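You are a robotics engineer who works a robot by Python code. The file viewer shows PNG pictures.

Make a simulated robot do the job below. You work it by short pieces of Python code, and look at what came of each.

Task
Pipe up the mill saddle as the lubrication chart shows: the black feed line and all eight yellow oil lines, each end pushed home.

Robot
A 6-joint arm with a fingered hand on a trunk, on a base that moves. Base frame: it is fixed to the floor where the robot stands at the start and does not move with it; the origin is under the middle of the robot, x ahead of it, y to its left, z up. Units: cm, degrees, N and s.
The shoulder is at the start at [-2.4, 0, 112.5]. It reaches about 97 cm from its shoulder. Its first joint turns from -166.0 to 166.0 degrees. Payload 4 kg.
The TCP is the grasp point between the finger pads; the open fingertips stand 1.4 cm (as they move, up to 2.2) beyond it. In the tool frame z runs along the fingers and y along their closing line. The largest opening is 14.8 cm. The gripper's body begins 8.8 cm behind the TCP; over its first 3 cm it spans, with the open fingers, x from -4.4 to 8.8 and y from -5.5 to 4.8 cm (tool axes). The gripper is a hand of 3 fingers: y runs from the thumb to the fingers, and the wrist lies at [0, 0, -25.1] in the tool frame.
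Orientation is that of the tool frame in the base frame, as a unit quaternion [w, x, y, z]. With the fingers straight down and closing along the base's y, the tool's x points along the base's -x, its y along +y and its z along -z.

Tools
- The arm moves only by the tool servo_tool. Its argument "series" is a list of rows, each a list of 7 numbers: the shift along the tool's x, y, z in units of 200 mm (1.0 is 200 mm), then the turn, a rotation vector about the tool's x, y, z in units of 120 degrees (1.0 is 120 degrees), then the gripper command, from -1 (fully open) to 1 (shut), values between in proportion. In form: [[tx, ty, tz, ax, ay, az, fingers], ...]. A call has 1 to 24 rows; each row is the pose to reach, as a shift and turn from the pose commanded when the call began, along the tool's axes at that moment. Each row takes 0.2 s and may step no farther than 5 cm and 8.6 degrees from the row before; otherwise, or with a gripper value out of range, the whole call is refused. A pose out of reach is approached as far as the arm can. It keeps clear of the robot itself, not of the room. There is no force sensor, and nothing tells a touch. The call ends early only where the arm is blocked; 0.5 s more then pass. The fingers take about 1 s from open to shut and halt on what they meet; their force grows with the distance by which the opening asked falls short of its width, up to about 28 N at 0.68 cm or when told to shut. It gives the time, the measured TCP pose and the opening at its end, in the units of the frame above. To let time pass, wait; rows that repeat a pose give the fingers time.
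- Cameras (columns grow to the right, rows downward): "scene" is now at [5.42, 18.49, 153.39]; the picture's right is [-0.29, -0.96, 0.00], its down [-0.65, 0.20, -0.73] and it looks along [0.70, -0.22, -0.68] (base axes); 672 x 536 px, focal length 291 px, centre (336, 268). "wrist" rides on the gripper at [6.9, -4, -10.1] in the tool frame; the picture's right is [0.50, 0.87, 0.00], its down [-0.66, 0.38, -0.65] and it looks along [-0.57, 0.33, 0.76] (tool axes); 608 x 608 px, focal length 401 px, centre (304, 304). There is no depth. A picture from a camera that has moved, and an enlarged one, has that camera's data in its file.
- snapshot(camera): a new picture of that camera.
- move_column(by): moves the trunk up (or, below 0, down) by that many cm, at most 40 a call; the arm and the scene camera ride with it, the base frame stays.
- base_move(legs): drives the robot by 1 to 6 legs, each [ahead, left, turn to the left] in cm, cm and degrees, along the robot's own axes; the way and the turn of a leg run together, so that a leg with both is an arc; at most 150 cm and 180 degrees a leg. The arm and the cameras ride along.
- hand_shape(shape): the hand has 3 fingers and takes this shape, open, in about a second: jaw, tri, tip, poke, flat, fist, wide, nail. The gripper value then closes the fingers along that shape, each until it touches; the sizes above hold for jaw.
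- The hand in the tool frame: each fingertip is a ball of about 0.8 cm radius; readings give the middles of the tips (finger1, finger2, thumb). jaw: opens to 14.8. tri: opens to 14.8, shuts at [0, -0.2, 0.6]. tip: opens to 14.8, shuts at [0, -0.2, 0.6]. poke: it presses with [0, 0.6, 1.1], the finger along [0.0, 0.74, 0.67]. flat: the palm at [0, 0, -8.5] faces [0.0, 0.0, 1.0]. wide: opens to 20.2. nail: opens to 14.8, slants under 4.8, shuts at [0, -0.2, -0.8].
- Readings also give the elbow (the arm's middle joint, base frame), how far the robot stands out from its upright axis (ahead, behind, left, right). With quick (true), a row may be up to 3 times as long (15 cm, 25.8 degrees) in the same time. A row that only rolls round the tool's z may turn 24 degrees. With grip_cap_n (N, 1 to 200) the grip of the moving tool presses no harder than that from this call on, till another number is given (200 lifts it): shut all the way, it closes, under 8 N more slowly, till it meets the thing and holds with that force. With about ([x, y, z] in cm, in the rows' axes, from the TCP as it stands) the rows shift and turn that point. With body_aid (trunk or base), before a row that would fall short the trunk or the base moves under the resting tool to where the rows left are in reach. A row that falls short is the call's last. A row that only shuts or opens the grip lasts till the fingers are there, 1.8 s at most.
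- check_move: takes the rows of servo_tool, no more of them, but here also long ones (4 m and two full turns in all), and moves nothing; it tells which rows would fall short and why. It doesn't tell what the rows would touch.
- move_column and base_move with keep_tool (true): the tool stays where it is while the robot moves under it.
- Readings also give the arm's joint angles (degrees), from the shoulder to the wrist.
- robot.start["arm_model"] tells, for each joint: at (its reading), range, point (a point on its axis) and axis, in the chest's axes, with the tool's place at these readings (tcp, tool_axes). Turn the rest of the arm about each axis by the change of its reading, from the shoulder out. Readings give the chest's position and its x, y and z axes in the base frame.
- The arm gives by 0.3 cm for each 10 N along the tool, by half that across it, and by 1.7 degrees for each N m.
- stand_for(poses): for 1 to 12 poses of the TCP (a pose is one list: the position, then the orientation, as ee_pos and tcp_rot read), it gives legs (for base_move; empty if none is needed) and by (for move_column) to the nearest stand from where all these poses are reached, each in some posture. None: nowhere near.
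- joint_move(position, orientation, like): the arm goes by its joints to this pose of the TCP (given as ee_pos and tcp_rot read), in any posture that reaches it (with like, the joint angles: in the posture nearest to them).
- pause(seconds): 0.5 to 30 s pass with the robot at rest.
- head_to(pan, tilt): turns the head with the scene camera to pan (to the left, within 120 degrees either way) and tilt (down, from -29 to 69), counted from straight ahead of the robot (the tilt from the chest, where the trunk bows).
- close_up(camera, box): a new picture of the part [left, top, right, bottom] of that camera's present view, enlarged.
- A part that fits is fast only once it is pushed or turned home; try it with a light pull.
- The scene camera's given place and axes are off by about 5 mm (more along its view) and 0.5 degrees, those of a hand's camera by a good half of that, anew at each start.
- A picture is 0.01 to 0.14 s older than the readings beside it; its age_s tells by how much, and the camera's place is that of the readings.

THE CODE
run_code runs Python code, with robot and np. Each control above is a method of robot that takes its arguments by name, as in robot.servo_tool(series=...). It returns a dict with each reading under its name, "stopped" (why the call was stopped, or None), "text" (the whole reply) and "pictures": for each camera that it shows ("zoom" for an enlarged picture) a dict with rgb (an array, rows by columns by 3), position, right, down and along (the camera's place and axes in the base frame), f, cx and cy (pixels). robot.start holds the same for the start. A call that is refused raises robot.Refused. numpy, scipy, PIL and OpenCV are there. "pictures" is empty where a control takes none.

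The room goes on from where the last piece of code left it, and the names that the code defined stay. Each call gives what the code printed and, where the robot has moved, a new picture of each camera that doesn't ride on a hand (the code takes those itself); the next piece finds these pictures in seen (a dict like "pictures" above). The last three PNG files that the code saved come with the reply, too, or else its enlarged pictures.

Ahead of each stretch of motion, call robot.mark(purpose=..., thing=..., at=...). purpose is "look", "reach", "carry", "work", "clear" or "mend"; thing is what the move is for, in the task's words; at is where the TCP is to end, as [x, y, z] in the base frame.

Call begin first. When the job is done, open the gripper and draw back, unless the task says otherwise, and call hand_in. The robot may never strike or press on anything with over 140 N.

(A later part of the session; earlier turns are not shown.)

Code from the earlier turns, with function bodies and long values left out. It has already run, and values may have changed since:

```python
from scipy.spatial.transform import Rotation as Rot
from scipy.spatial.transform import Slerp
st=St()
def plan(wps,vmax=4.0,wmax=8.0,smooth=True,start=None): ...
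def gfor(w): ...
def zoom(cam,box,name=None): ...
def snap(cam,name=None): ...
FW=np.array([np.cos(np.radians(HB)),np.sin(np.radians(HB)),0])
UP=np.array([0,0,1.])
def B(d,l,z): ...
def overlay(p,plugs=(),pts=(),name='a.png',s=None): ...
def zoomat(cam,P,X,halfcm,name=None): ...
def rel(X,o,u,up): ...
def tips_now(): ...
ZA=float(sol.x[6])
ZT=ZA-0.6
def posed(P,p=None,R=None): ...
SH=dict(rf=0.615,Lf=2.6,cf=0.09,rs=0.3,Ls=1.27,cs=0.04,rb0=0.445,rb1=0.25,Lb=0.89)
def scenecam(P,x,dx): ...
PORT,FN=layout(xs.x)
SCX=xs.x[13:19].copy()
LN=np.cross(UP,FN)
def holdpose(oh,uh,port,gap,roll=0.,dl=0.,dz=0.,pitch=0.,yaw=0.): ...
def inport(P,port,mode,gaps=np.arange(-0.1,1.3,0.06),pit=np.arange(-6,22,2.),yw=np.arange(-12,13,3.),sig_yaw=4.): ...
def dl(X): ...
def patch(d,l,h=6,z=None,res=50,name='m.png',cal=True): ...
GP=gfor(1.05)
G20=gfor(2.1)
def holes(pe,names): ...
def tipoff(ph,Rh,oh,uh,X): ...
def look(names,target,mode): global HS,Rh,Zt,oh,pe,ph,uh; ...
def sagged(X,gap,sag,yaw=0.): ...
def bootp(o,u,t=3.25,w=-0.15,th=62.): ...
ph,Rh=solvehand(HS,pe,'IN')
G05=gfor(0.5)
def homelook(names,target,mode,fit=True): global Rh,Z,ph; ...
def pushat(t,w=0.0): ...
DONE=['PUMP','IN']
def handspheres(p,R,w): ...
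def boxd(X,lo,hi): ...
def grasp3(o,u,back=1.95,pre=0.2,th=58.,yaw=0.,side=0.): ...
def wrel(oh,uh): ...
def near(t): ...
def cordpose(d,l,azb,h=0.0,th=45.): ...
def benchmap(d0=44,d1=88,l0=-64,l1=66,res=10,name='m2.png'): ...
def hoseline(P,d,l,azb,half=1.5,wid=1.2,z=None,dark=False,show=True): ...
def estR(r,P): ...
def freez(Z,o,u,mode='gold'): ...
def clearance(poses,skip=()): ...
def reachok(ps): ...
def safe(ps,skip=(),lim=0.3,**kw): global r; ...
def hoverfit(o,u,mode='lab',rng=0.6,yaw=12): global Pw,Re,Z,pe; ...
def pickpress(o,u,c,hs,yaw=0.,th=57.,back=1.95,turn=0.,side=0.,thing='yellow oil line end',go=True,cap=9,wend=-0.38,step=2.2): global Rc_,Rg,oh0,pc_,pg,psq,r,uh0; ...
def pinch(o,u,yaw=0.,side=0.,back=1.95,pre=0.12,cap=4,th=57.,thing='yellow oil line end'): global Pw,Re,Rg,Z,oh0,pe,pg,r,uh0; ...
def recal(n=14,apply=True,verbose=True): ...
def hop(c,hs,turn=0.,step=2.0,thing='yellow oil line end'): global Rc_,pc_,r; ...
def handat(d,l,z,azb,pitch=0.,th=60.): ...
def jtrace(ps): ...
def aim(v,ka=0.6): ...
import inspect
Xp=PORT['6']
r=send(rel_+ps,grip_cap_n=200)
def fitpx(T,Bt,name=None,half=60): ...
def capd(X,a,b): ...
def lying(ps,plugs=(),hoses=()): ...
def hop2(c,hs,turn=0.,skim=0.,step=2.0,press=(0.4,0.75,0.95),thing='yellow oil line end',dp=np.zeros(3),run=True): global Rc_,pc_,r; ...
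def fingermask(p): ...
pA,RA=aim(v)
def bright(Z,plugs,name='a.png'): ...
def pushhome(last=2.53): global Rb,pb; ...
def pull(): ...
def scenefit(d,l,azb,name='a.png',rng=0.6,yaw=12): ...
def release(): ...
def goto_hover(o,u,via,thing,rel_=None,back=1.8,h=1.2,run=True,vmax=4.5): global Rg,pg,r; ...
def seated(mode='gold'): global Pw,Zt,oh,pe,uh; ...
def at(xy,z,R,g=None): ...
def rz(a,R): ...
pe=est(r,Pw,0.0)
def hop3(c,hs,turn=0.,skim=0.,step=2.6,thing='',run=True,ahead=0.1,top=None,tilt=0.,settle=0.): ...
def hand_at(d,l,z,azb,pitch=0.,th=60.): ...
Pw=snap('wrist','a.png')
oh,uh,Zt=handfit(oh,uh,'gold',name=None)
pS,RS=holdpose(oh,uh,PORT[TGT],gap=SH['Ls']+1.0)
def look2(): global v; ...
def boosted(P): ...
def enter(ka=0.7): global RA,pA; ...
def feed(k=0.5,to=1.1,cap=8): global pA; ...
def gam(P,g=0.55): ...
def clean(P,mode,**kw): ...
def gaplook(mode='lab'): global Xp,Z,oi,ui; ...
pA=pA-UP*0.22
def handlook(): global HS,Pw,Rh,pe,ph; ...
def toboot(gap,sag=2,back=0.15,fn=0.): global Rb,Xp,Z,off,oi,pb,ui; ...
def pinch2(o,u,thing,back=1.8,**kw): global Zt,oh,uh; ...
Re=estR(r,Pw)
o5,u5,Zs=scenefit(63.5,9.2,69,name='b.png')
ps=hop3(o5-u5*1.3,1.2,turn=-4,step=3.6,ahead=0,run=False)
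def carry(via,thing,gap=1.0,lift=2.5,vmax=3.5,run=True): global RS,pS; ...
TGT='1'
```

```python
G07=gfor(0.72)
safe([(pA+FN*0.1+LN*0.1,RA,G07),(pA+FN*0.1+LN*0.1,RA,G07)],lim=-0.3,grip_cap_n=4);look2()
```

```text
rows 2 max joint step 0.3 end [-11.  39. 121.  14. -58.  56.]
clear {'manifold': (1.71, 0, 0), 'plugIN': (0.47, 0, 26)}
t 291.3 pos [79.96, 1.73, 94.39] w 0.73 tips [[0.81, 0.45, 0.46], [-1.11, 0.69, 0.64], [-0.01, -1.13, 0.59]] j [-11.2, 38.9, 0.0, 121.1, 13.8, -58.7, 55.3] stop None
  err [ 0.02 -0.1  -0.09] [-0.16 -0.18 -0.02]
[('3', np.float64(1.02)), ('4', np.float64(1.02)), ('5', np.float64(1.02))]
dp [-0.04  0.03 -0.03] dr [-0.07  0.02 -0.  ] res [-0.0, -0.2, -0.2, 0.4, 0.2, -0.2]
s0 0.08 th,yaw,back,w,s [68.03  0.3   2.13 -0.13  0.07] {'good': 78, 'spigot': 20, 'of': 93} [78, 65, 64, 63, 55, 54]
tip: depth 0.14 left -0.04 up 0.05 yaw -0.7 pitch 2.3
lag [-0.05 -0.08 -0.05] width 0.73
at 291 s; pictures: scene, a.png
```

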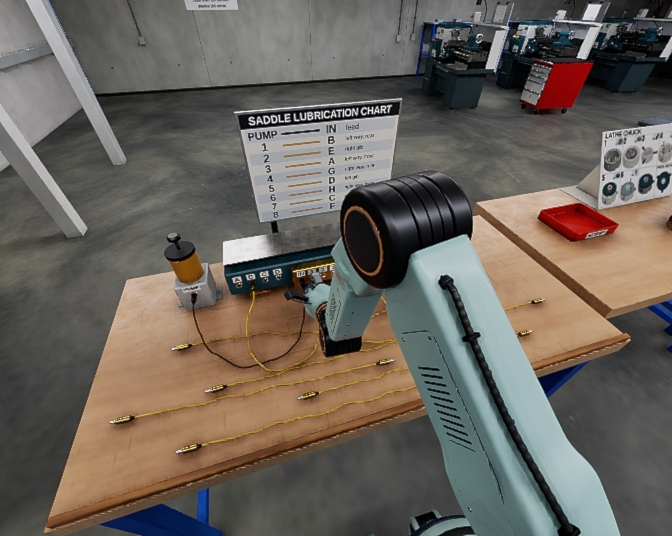

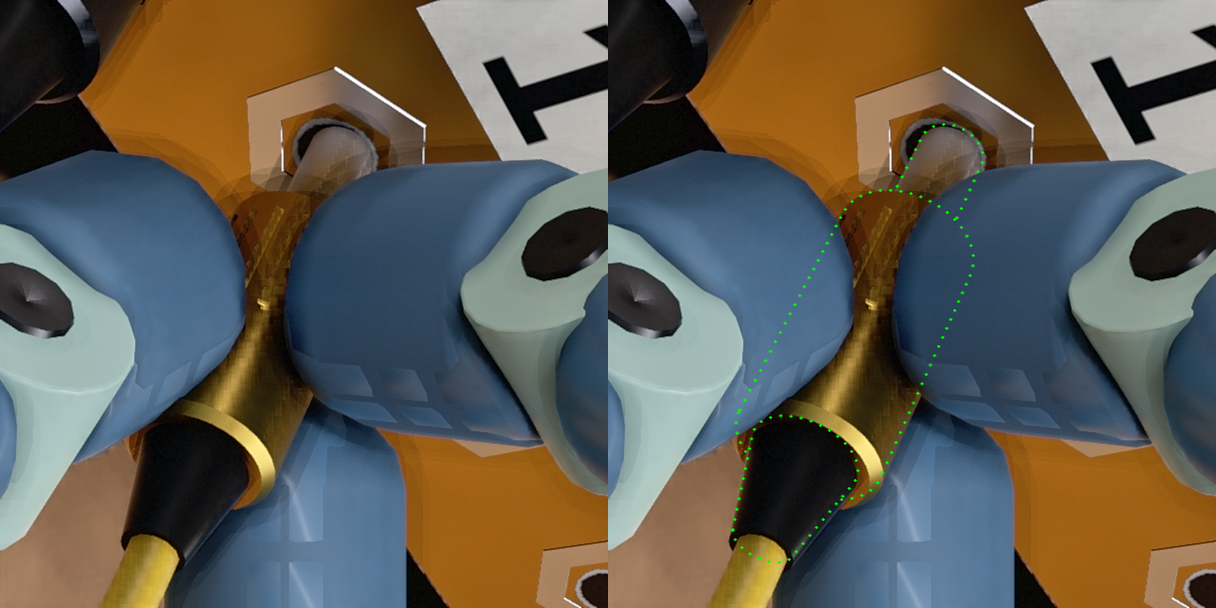

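```python
pA=pA+LN*0.15-UP*0.05
safe([(pA+FN*0.25,RA,G07),(pA+FN*0.6,RA,G07),(pA+FN*0.95,RA,G07)],lim=-0.5,grip_cap_n=7);handlook();gaplook()
```

```text
rows 3 max joint step 0.7 end [-11.  39. 119.  14. -57.  55.]
clear {'manifold': (0.86, 2, 0), 'plugIN': (-0.03, 2, 27)}
t 292.2 pos [80.69, 1.92, 94.37] w 0.76 tips [[0.81, 0.45, 0.46], [-1.11, 0.69, 0.64], [-0.01, -1.13, 0.59]] j [-11.3, 39.3, 0.0, 119.8, 13.9, -57.6, 55.0] stop None
  err [-0.1   0.14 -0.06] [-0.24 -0.07  0.05]
dp [-0.09  0.03 -0.03] dr [-0.15  0.03 -0.02] res [-0.2, -0.2, -0.1, 0.5, 0.3, -0.2]
['3', '4', '5'] lag [-0.29  0.05 -0.04] width 0.76
gap 1.14 sag -2.1 yaw -8.4 {'n': 166, 'good': 34, 'rms': 0.007174892574787376} 0.172
tips [[-0.96, -0.11, 1.17], [-1.21, -1.24, -0.34], [-1.49, 0.86, -0.36]]
at 292 s; pictures: scene, a.png
```

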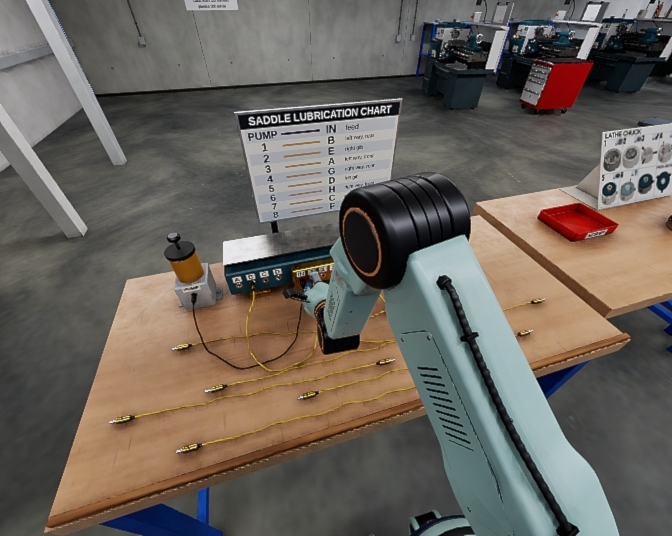

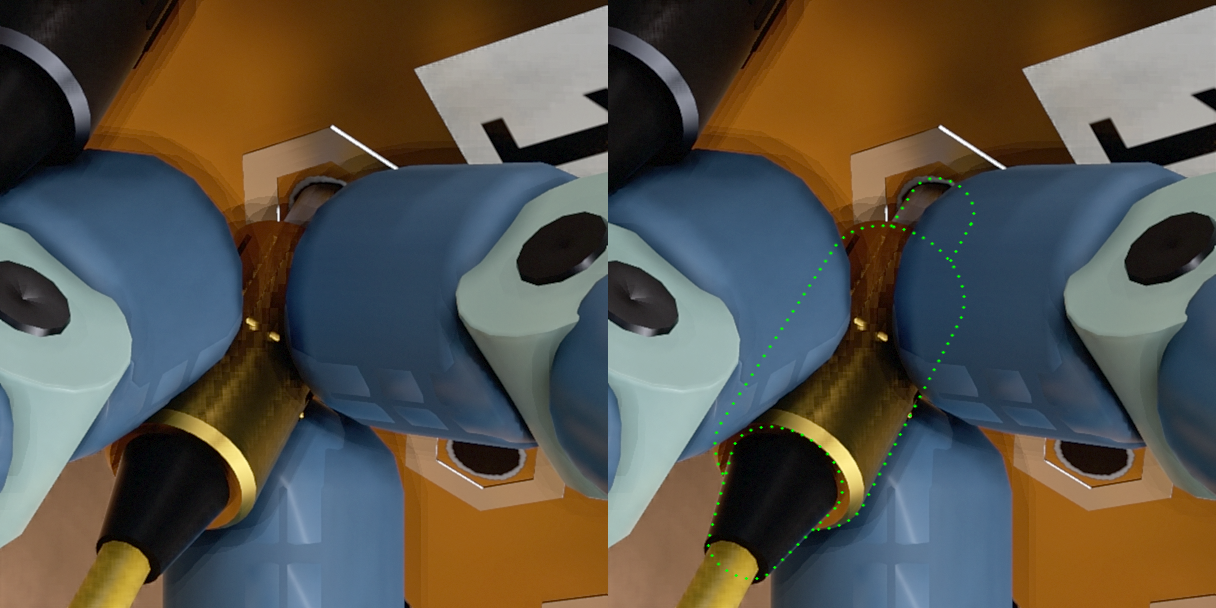

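```python
G04=gfor(0.4);pA=pA-LN*0.05
safe([(pA+FN*0.95,RA,G04),(pA+FN*1.15,RA,G04),(pA+FN*1.35,RA,G04)],lim=-0.5,grip_cap_n=7);handlook();gaplook()
```

```text
rows 3 max joint step 0.5 end [-11.  40. 119.  14. -57.  55.]
clear {'manifold': (0.52, 2, 0), 'plugIN': (-0.18, 2, 27)}
t 293.2 pos [80.86, 1.76, 94.36] w 0.77 tips [[0.59, 0.45, 0.37], [-0.94, 0.78, 0.61], [-0.02, -1.12, 0.53]] j [-11.1, 39.5, 0.0, 119.2, 13.8, -57.1, 55.0] stop None
  err [-0.32  0.08 -0.07] [-0.32  0.07 -0.05]
dp [-0.1   0.02 -0.03] dr [-0.18  0.03 -0.02] res [-0.2, -0.2, -0.1, 0.5, 0.3, -0.2]
['3', '4', '5'] lag [-0.41  0.04 -0.11] width 0.77
gap 0.95 sag 0.3 yaw -6.7 {'n': 170, 'good': 40, 'rms': 0.006622780046355867} 0.171
tips [[-0.99, -0.14, 0.99], [-1.15, -1.21, -0.21], [-1.36, 0.9, -0.21]]
at 293 s; pictures: scene, a.png
```

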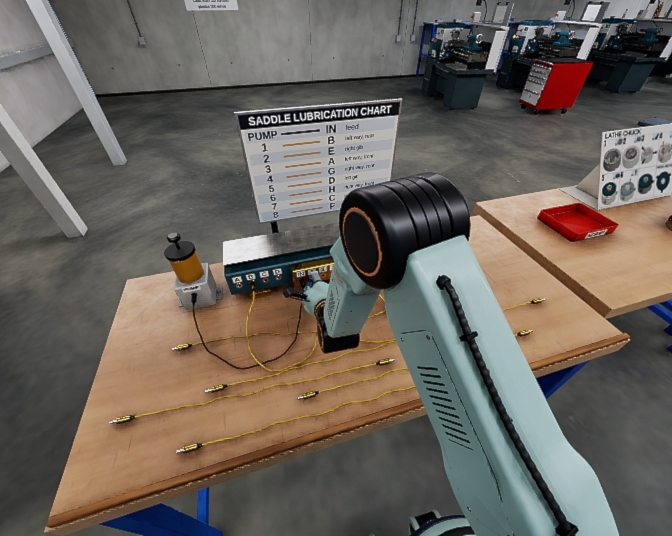

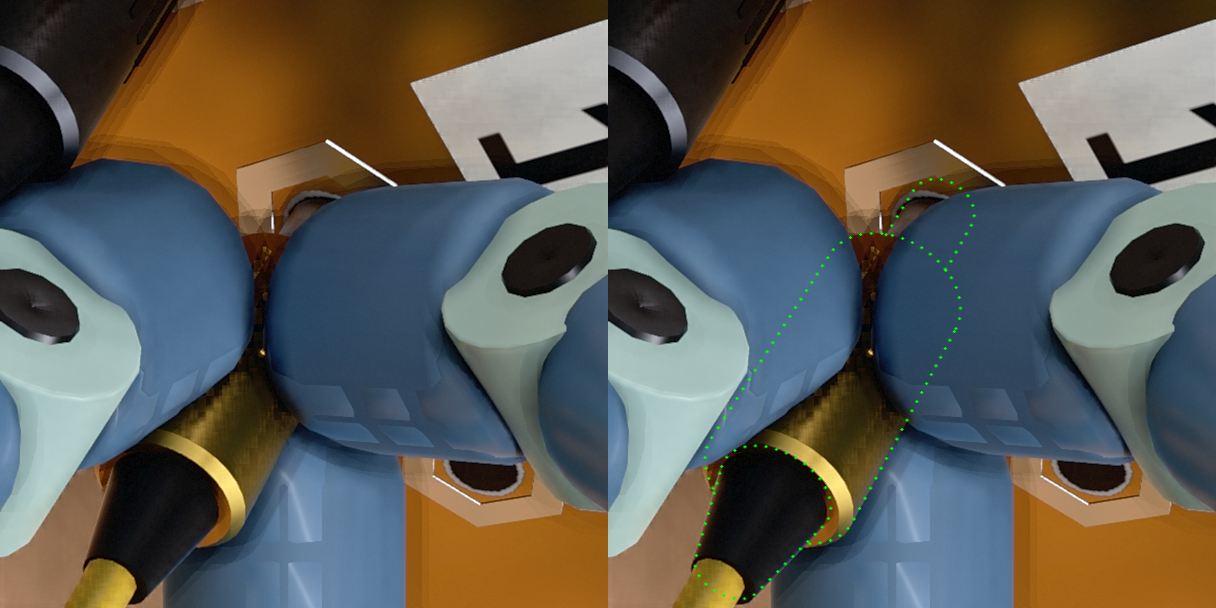

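```python
print(np.round(rel(ph+Rh.apply(tips_now()),Xp,FN,UP),2).tolist())
pA=pA-LN*0.2
safe([(pA+FN*1.3,RA,G04),(pA+FN*1.45,RA,G04)],lim=-0.5);handlook();gaplook();print(np.round(rel(ph+Rh.apply(tips_now()),Xp,FN,UP),2).tolist())
```

```text
[[-1.95, 0.1, 0.98], [-2.23, -0.94, -0.22], [-2.19, 1.18, -0.22]]
rows 2 max joint step 0.7 end [-11.  39. 118.  13. -56.  55.]
clear {'manifold': (0.42, 1, 0), 'plugIN': (-0.04, 1, 27)}
t 293.8 pos [80.98, 1.57, 94.4] w 0.78 tips [[0.38, 0.21, 0.28], [-0.93, 0.8, 0.66], [-0.02, -1.12, 0.53]] j [-10.8, 39.5, 0.0, 118.9, 13.4, -56.9, 55.1] stop None
  err [-0.28  0.11 -0.03] [-0.22 -0.16  0.07]
dp [-0.04  0.04 -0.01] dr [-0.16  0.02  0.02] res [-0.1, -0.2, -0.1, 0.5, 0.3, -0.2]
['3', '4', '5'] lag [-0.3   0.07 -0.05] width 0.78
gap 0.92 sag 4.2 yaw -3.0 {'n': 175, 'good': 40, 'rms': 0.00622632908439383} 0.252
tips [[-0.95, -0.08, 0.97], [-0.92, -1.18, 0.07], [-1.09, 0.83, -0.02]]
[[-1.94, 0.02, 0.83], [-1.9, -1.08, -0.06], [-1.95, 0.92, -0.17]]
at 294 s; pictures: scene, a.png
```

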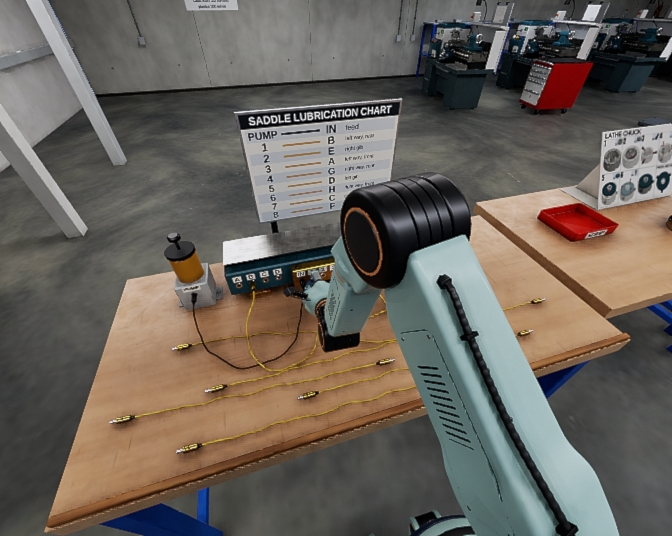

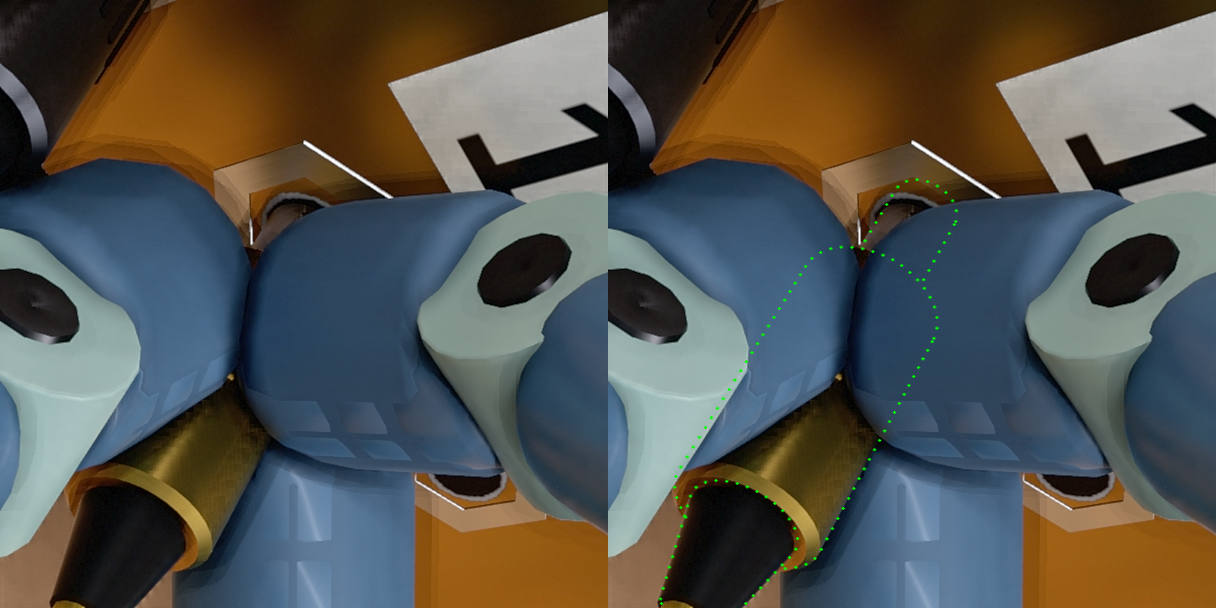

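```python
off=FN*-0.08+LN*0.04;G185=gfor(1.85)
oi,ui=sagged(Xp,0.95,6,-2);pb,Rb=bootp(oi,ui);p0,R0=st.p.copy(),st.R;mid=Slerp([0,1],Rot.concatenate([R0,Rb]))
print(np.degrees((R0.inv()*Rb).magnitude()),(pb-p0)@np.c_[FN,LN,UP])
robot.mark(purpose='reach',thing='boot of the yellow oil line end in port 1',at=pb.tolist())
safe([(p0-FN*0.3,R0,G185),(pb*0.45+p0*0.55+UP*0.1,mid(0.5),G185),(pb,Rb,G185)],grip_cap_n=200,lim=-0.7)
handlook();Z=posed(zoom('wrist',[245,175,385,315],None),ph,Rh);q=gam(Z);q['keepfm']=True;oi,ui=inport(q,Xp,'lab');bright(Z,[(oi,ui)])
```

```text
8.380049821922958 [-2.26  0.15 -0.51]
rows 3 max joint step 5.8 end [-11.  35. 121.  15. -46.  54.]
clear {'manifold': (0.47, 0, 0), 'plugIN': (-0.16, 0, 27)}
t 294.9 pos [78.79, 1.87, 93.84] w 2.02 tips [[1.46, 0.92, 0.6], [-1.47, 0.91, 0.54], [-0.07, -1.81, 0.63]] j [-11.0, 34.6, 0.0, 121.5, 15.0, -46.4, 53.6] stop None
  err [-0.24 -0.03 -0.09] [-0.05  0.13 -0.08]
dp [-0.06  0.02  0.05] dr [-0.06 -0.01 -0.12] res [0.1, -0.3, -0.2, 0.4, 0.1, -0.0]
['3', '4', '5'] lag [-0.2  -0.06  0.05] width 2.02
gap 1.05 sag 4.7 yaw -1.4 {'n': 175, 'good': 93, 'rms': 0.007056151921772113} 0.436
at 295 s; pictures: scene, a.png
```

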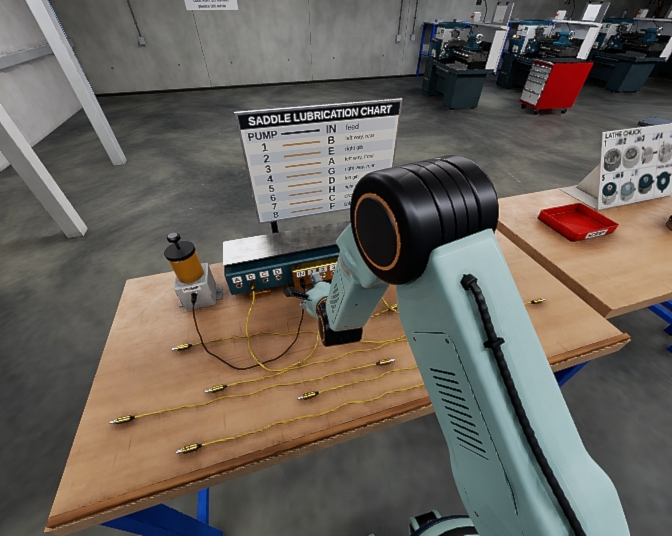

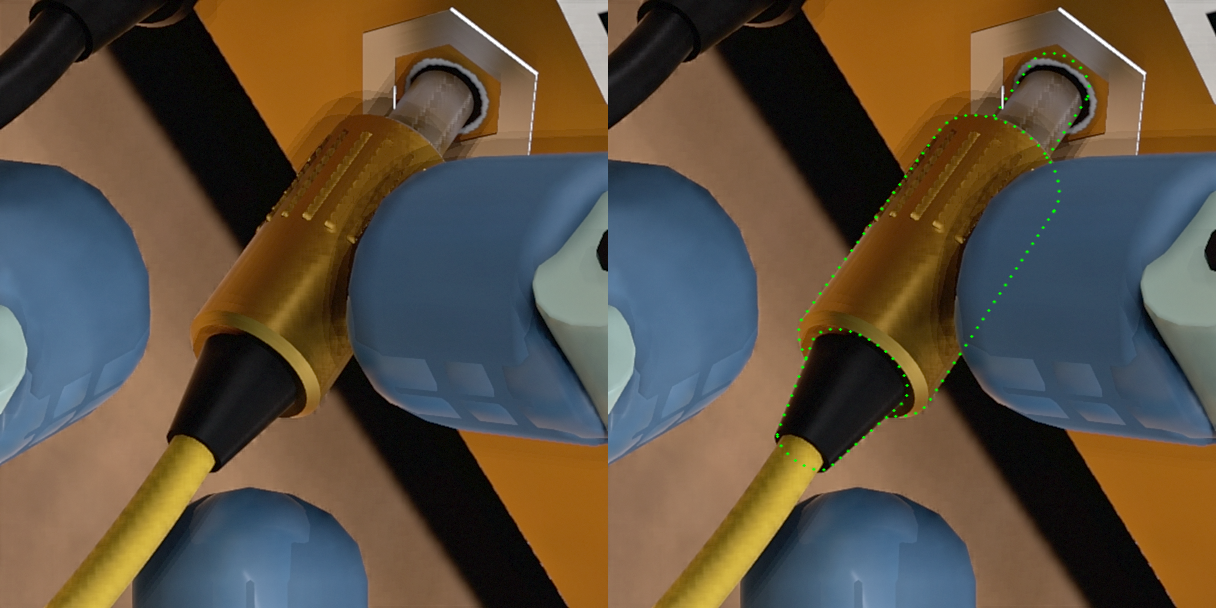

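```python
def setoff():
    global off
    lag=(ph-st.p)@np.c_[FN,LN,UP];off=np.c_[FN,LN,UP]@(lag*[0.7,0.5,0.5])
def pushhome(last=2.47):
    global pb,Rb
    pb,Rb=bootp(oi,ui);g=(Xp-oi)@ui;gopen=st.g
    robot.mark(purpose='work',thing='yellow oil line end in port '+TGT+' (push home)',at=pushat(last).tolist())
    ts=[t for t in (4.25,3.9,3.55,3.2,2.85) if t<g+3.25-0.02]+[last]
    rows=[(pb,Rb,G05),(pb,Rb,G05)]+[(pushat(t,-0.1 if t>3.3 else -0.06),Rb,G05) for t in ts]
    if np.linalg.norm(pb-st.p)>0.25: rows=[(pb,Rb,gopen)]+rows
    safe(rows,grip_cap_n=6,lim=-0.5);homelook(near(TGT),TGT,'gold');bright(Z,[(Xp,FN)])
setoff();pushhome()
```

```text
rows 8 max joint step 0.7 end [-10.  35. 118.  15. -43.  53.]
clear {'manifold': (0.8, 7, 0), 'plugIN': (0.21, 7, 27)}
t 297.4 pos [80.13, 1.5, 94.52] w 0.82 tips [[0.73, 0.26, 0.35], [-0.88, 0.26, 0.39], [-0.02, -0.95, 0.46]] j [-10.5, 34.7, 0.0, 118.9, 15.1, -43.4, 52.9] stop None
  err [-0.64 -0.1   0.09] [-0.02  0.21 -0.19]
dp [-0.07  0.1  -0.04] dr [-0.24  0.04 -0.07] res [0.6, -0.1, -1.8, -0.0, 1.2, 0.2]
['3', '4', '5'] lag [-0.71 -0.05  0.1 ] tips [[-2.57, 0.07, 1.19], [-3.29, -0.63, -0.11], [-3.07, 0.81, -0.02]]
at 297 s; pictures: scene, a.png
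```

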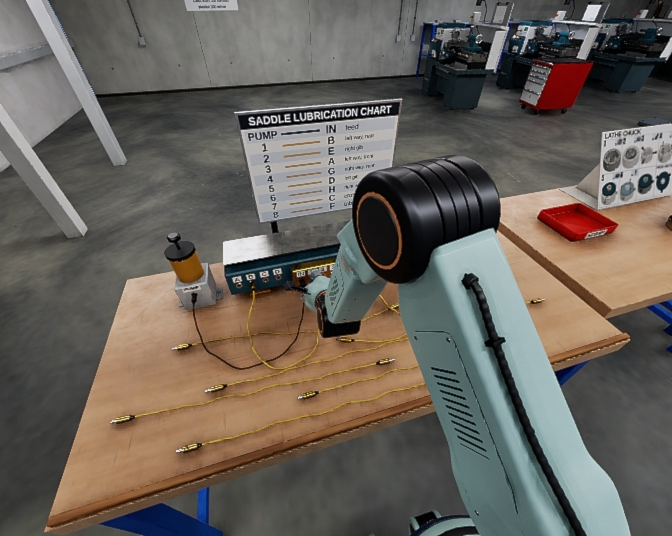

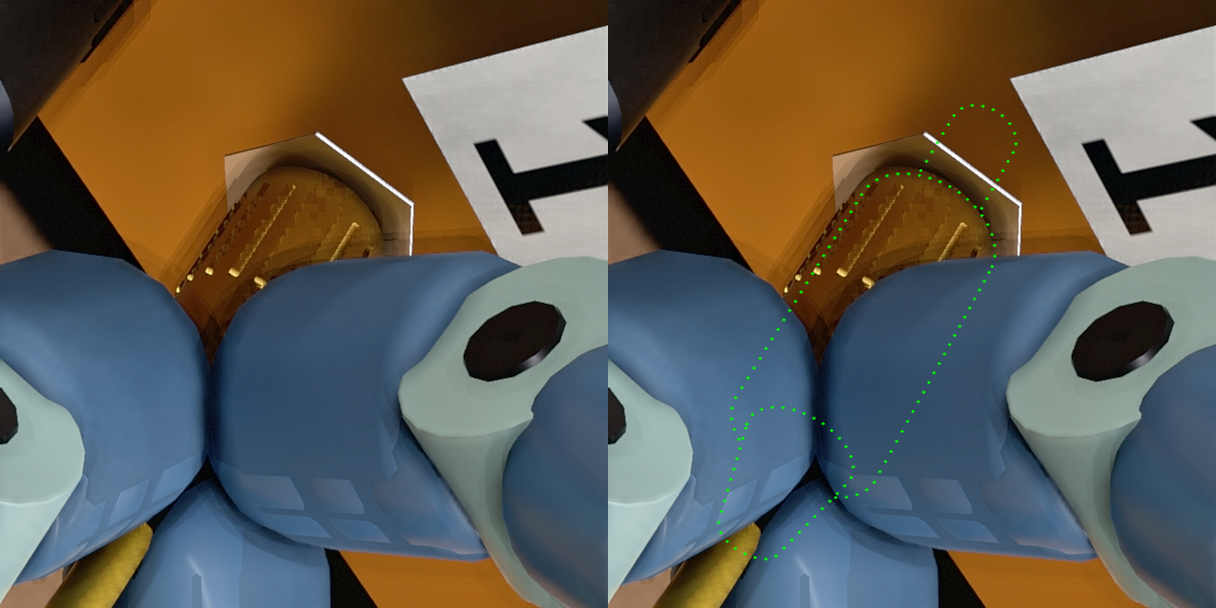

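```python
pull();DONE.append('1');benchmap()
```

```text
rows 3 max joint step 0.7 end [-11.  35. 120.  15. -44.  53.]
clear {'manifold': (1.38, 0, 0), 'plugIN': (0.54, 0, 26)}
t 298.5 pos [79.82, 1.67, 94.4] w 0.57 tips [[0.64, 0.4, 0.55], [-0.59, 0.29, 0.47], [0.01, -0.9, 0.55]] j [-10.7, 34.5, 0.0, 119.9, 15.1, -44.8, 53.1] stop None
  err [ 0.22 -0.08 -0.09] [-0.07 -0.16 -0.17]
dp [-0.02  0.01  0.03] dr [ 0.04 -0.01 -0.12] res [0.2, -0.3, -0.2, 0.3]
['3', '4'] lag [ 0.22 -0.04  0.03] tips [[-2.73, -0.06, 1.11], [-3.26, -0.63, 0.01], [-3.33, 0.77, 0.01]]
at 298 s; pictures: scene, a.png, m2.png
```

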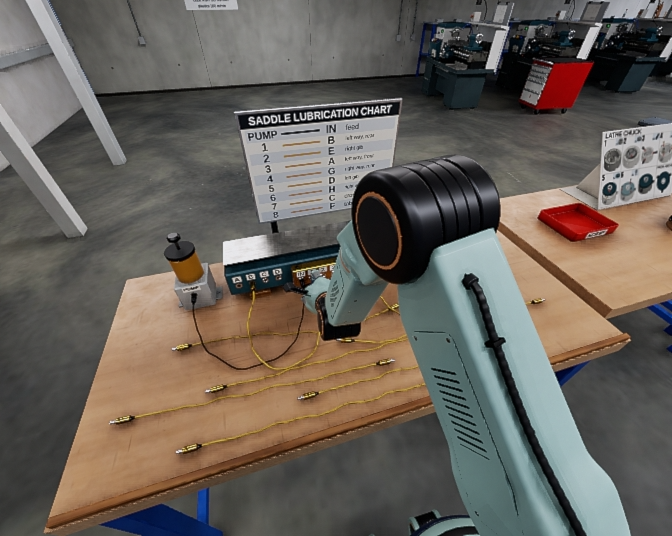

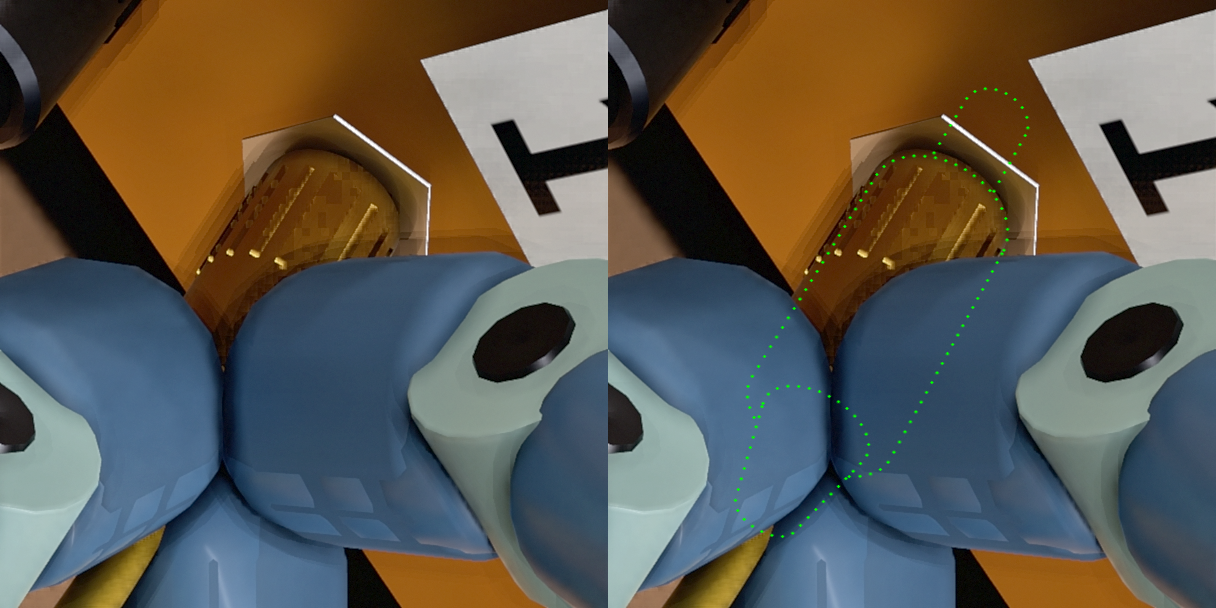

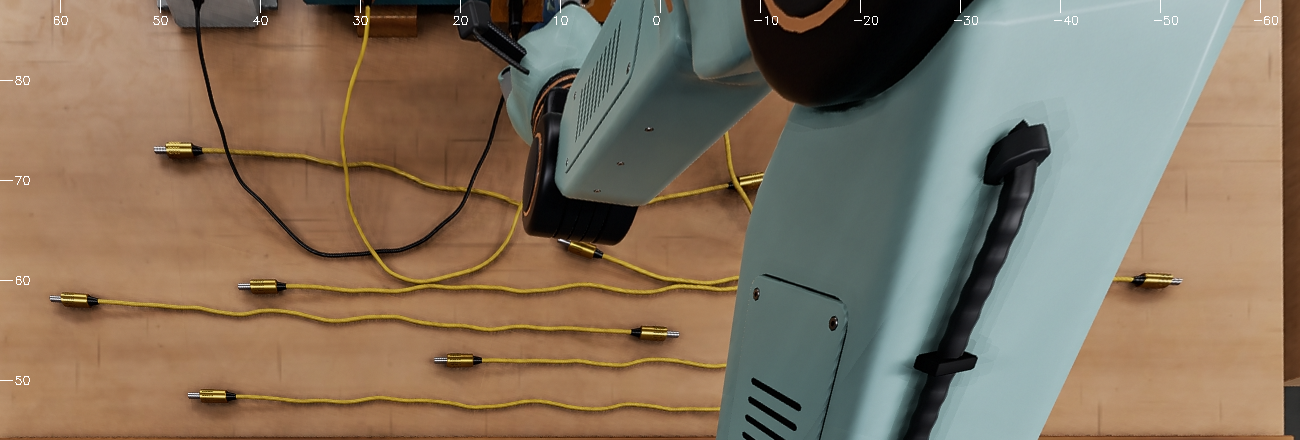

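```python
Ps=snap('scene')
Za=scenecam(zoomat('scene',Ps,B(44,62,ZT),7,'a.png'),SCX,0)
Zb=scenecam(zoomat('scene',Ps,B(45,20,ZT),6,'b.png'),SCX,0)
overlay(Zb,pts=[B(d,20,ZT) for d in (42,43,44,45,46)]+[B(44,17,ZT+z) for z in (0,0.5,1,1.5)],name='b.png')
print(dl(Zb['position']))
```

```text
[ 23.25  22.14 152.95]
at 298 s; pictures: a.png, b.png
```

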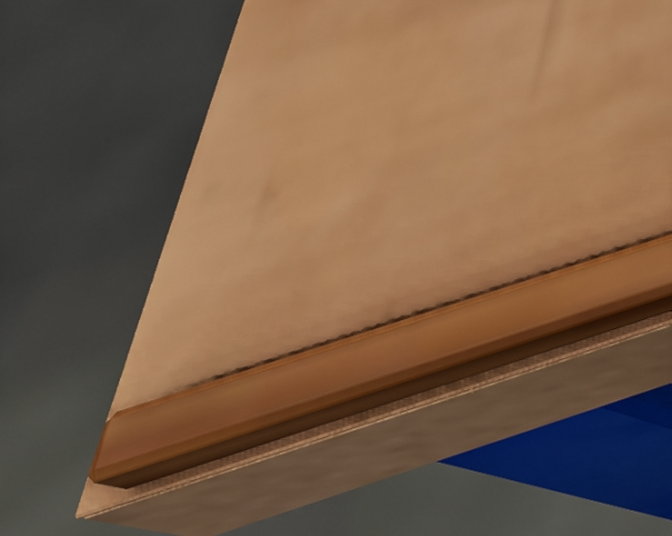

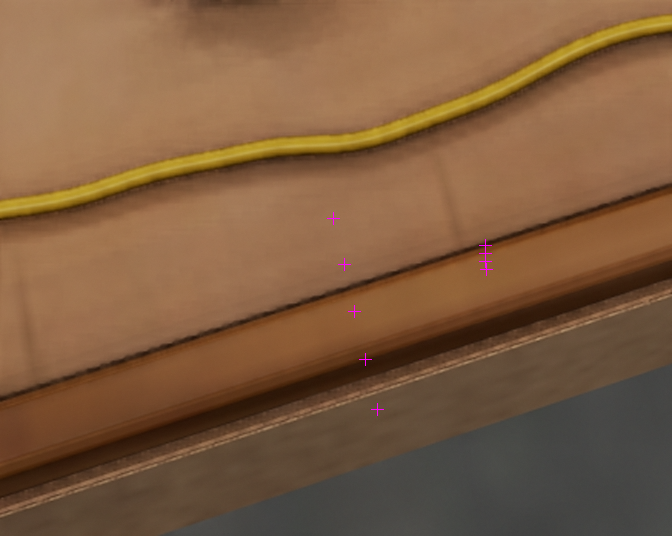

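```python
def release(g=None):
    g=g or G185;p0=st.p.copy();robot.mark(purpose='clear',thing='yellow oil line end in port '+TGT,at=(p0+UP*2.6-FN*1.4).tolist())
    return [(p0,Rb,g),(p0+UP*1.0-FN*0.4,Rb,g),(p0+UP*2.6-FN*1.4,Rb,g)]
o=B(63.55,9.11,ZA);u=Rot.from_euler('z',69,degrees=True).apply(FW)
o3,u3,_=scenefit(54.7,-1,-92,name='b.png')
goto_hover(o,u,[handat(72,10.5,98.5,25),handat(66,8,96,55)],'yellow oil line 4-G, first end',release(),back=1.5,h=1.5)
o,u=hoverfit(o,u);Pp=posed(Pw,pe,Re);patch(62,4,h=11,res=35)
```

```text
good [85, 72, 48, 41, 32, 29, 28, 25, 19] score 0.723
[54.51 -0.41 88.64] az bench -93.0
[[-11.0, 34.0, 120.0, 15.0, -45.0, 53.0], [-11.0, 29.0, 124.0, 16.0, -43.0, 53.0], [1.0, 23.0, 130.0, -26.0, -43.0, 69.0], [15.0, 26.0, 128.0, -69.0, -53.0, 81.0], [22.0, 33.0, 119.0, -100.0, -62.0, 84.0]] 17.1
rows 14 max joint step 17.1 end [  22.   37.  118. -100.  -61.   80.]
clear {'plugIN': (2.23, 0, 24), 'plug1': (2.1, 0, 12)}
t 302.3 pos [63.64, -0.53, 90.92] w 2.09 tips [[1.56, 0.87, 0.58], [-1.58, 0.9, 0.65], [-0.03, -1.77, 0.62]] j [21.3, 37.7, 0.0, 117.6, -99.7, -61.2, 80.3] stop None
  err [ 0.19  0.   -0.21] [ 0.03  0.1  -0.16]
est-cmd [ 0.14  0.   -0.08]
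good [65, 56, 46, 45, 43, 41, 39, 31, 28] score 0.273
[63.43  9.26 88.64] 63.0 moved [[ 0.1   0.17 -0.  ]]
free z [63.46  9.26 88.59] pitch -0.7 66
at 302 s; pictures: scene, b.png, a.png, m.png
```

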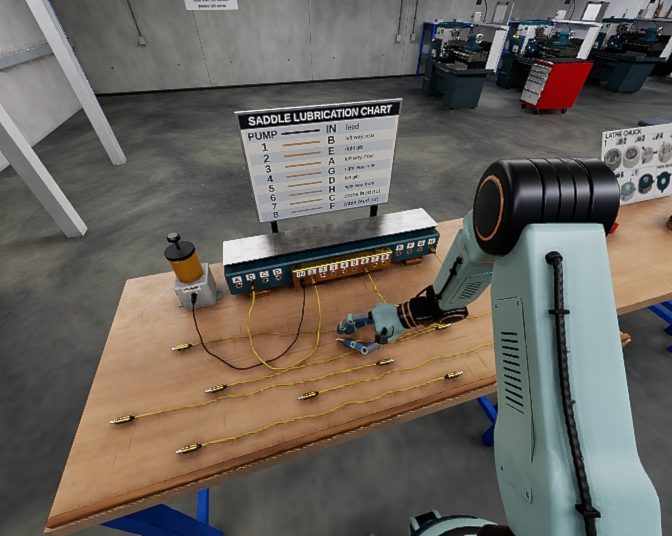

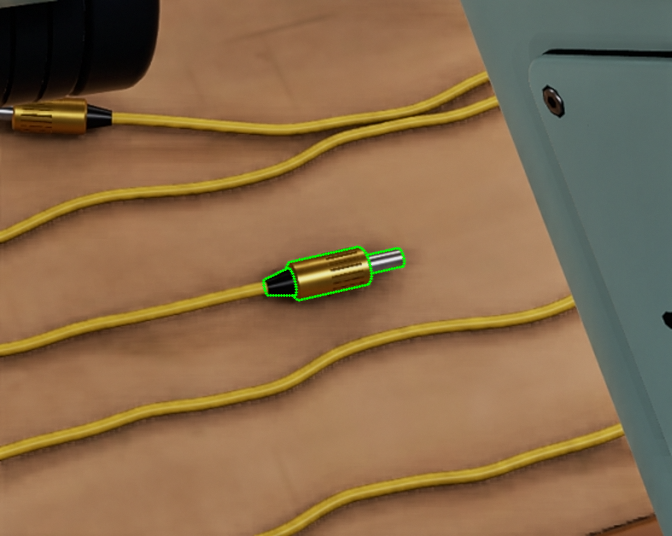

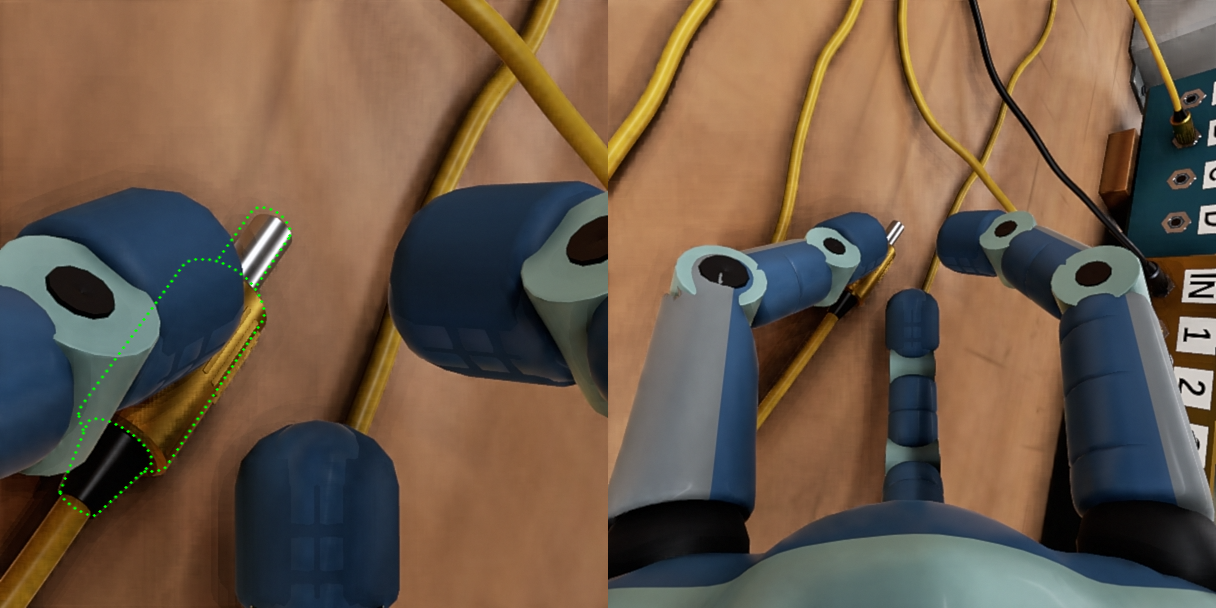

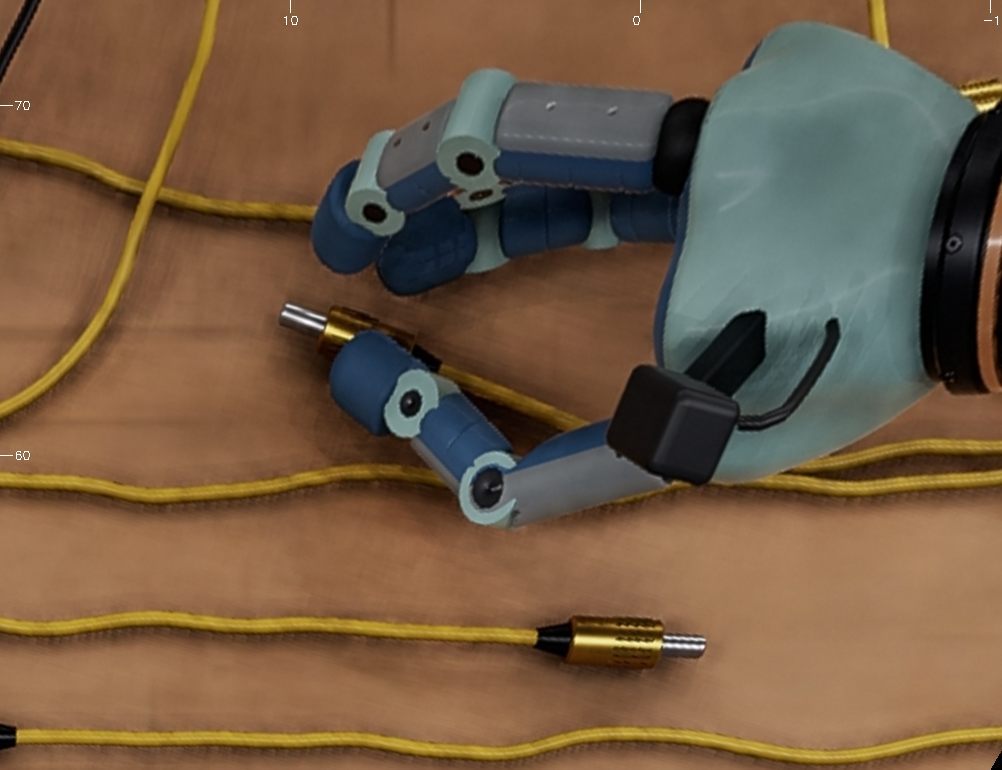

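```python
u[2]=0;u/=np.linalg.norm(u);o[2]=ZA;n=np.cross(u,UP)
H4=[(58.9,13.5),(59.3,10),(59.55,7.5),(59.4,5),(59.0,1),(59.2,-3)];H8=[(67.6,14),(67,11),(66.9,8),(67.2,4),(68,0),(68.6,-4)]
for s in (0,0.5,0.9,1.2,1.6):
    pg,Rg=grasp3(o+n*s,u,back=1.8,th=57,pre=0.0);print(s,end=' ');lying([(pg,Rg,G20)],hoses=[H4,H8])
```

```text
0 lying {'hose0': (-0.28, 0, 27), 'hose1': (1.43, 0, 15)}
0.5 lying {'hose0': (-0.07, 0, 27), 'hose1': (1.0, 0, 15)}
0.9 lying {'hose0': (-0.01, 0, 29), 'hose1': (0.67, 0, 15)}
1.2 lying {'hose0': (0.1, 0, 29), 'hose1': (0.44, 0, 15)}
1.6 lying {'hose0': (0.2, 0, 30), 'hose1': (0.14, 0, 15)}
at 302 s; pictures: none, as the robot has not moved
```

```python
def nudge(o,u,s,thing,fwd=0.):
    """push the lying ferrule sideways by s (to the hand's right if >0) with the open tips, and end centred over it"""
    n=np.cross(u,UP);d=(pe-st.p)*0.5;R=grasp3(o,u,th=57)[1];c=o-u*1.4-d;sg=np.sign(s);e=s+0.45*sg
    k=max(2,int(np.ceil(abs(e)/1.0)))
    ps=[at(c,ZT+1.45,R,G20)]+[at(c+n*e*f,ZT+1.3,R,G20) for f in np.linspace(0,1,k+1)[1:]]+[at(c+n*s-u*0.4,ZT+1.4,R,G20)]
    robot.mark(purpose='reach',thing=thing+' (nudge it clear of the next hose)',at=ps[-1][0].tolist());safe(ps)
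    return hoverfit(o+n*s,u,rng=0.9,yaw=18)
o,u=nudge(o,u,1.3,'yellow oil line 4-G, first end')
```

```text
rows 4 max joint step 1.8 end [  22.   40.  115. -102.  -62.   81.]
clear {}
t 303.5 pos [64.37, -1.36, 90.21] w 2.09 tips [[1.56, 0.87, 0.58], [-1.58, 0.9, 0.65], [-0.03, -1.77, 0.62]] j [21.7, 39.7, 0.0, 114.6, -101.4, -61.8, 81.3] stop None
  err [ 0.01 -0.13 -0.12] [ 0.05  0.12 -0.24]
est-cmd [ 0.02 -0.05 -0.06]
good [88, 78, 48, 45, 41, 39, 39, 31, 29] score 0.349
[64.76  9.03 88.64] 59.1 moved [[ 0.22  0.   -0.  ]]
free z [64.77  9.02 88.64] pitch -1.4 103
at 304 s; pictures: scene, a.png
```

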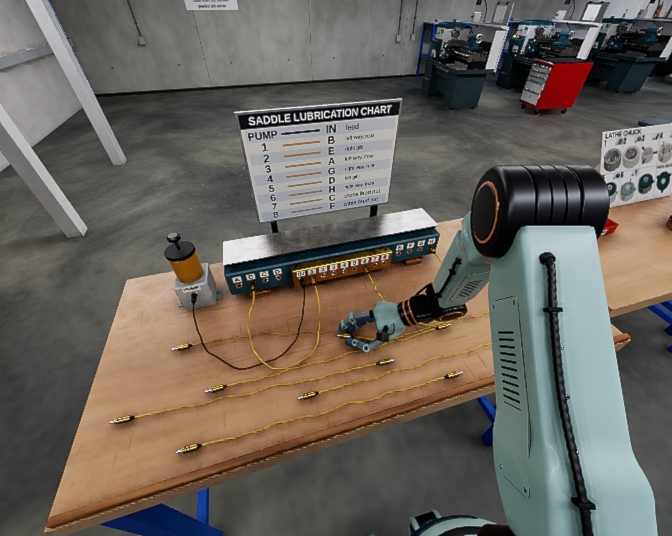

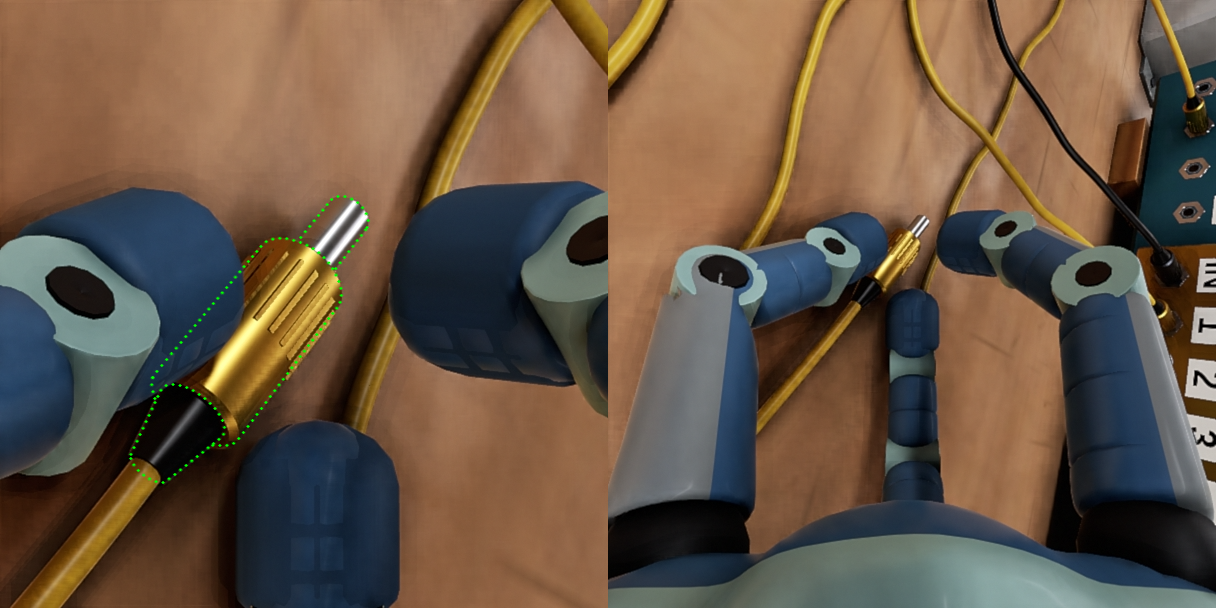

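```python
u[2]=0;u/=np.linalg.norm(u);o[2]=ZA
pinch2(o,u,'yellow oil line 4-G, first end',back=1.75)
ps=hop3(o3-u3*1.3,1.2,turn=5,step=3.8,ahead=0,settle=0.08,run=False);reachok(ps)
```

```text
rows 5 max joint step 5.6 end [ 21.  39. 118. -96. -60.  78.]
clear {}
t 305.1 pos [64.3, -0.89, 89.73] w 1.26 tips [[0.79, 0.43, 0.37], [-1.12, 0.87, 0.58], [-0.01, -1.2, 0.46]] j [21.2, 39.4, 0.0, 117.9, -95.2, -60.0, 78.0] stop None
  err [-0.12  0.01  0.06] [-0.01 -0.24  0.02]
lag [-0.04 -0.01  0.06] tips [[-1.11, 0.05, 1.62], [-1.57, -1.29, 0.32], [-1.74, 1.07, 0.22]] half 1.19 R1 0.83 swivel 0.23
s0 0.17 th,yaw,back,w,s [57.76 -1.47  1.94  0.29  0.18] {'good': 79, 'spigot': 30, 'of': 96} [79, 77, 69, 66, 49, 43]
tips rel plug [[-1.28, 0.19, 1.7], [-1.76, -1.17, 0.41], [-1.87, 1.2, 0.27]]
width 1.26
[[0.0, 0.66], [0.0, 1.39], [0.7, 2.14], [4.58, 2.55], [9.54, 2.55], [11.67, 2.55], [11.67, 2.05], [11.67, 1.62], [11.67, 1.35]]
rows 9 max joint step 6.2 end [  35.   37.  125. -110.  -65.   71.]
at 305 s; pictures: scene, a.png
```

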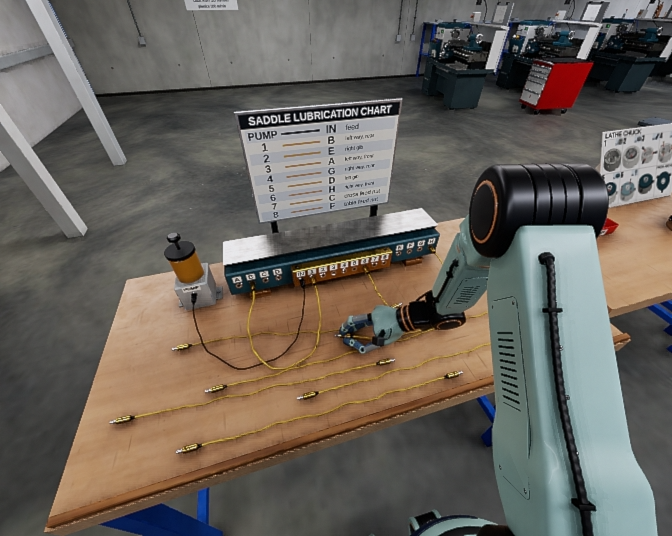

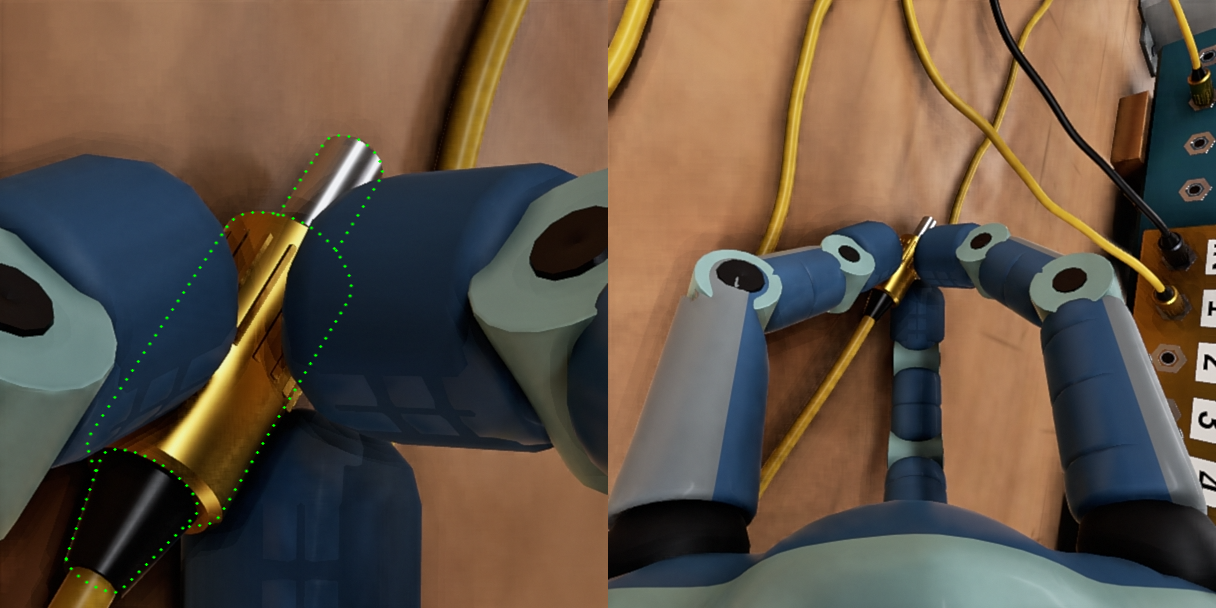

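```python
src=inspect.getsource(hop3).replace("np.sin(np.linspace(0,1,n+1)[1:]*np.pi/2)**1.5]","np.cumsum([0.85]+[1]*(n-2)+[0.55])/(n-0.6)]");exec(src)
hop3(o3-u3*1.3,1.2,turn=5,step=3.8,ahead=0,settle=0.1,thing='yellow oil line 4-G, first end');seated();print('width',r['width'])
```

```text
[[0.0, 0.64], [0.0, 1.39], [0.7, 2.14], [4.58, 2.55], [9.15, 2.55], [11.67, 2.55], [11.67, 2.05], [11.67, 1.62], [11.67, 1.35]]
rows 9 max joint step 5.7 end [  35.   37.  125. -110.  -65.   71.]
clear {}
t 307.3 pos [54.06, -6.06, 90.24] w 1.25 tips [[0.78, 0.52, 0.39], [-1.02, 0.91, 0.61], [0.0, -1.22, 0.47]] j [35.0, 37.5, 0.0, 124.6, -110.0, -64.8, 71.4] stop None
  err [ 0.04  0.15 -0.04] [0.08 0.09 0.18]
lag [0.1  0.04 0.06]
s0 0.13 th,yaw,back,w,s [61.65 -1.6   1.99 -0.24  0.14] {'good': 101, 'spigot': 30, 'of': 110} [101, 101, 101, 73, 64, 44]
tips rel plug [[-1.25, 0.16, 1.32], [-1.92, -1.23, -0.22], [-1.86, 1.22, -0.25]]
width 1.25
at 307 s; pictures: scene, a.png
```

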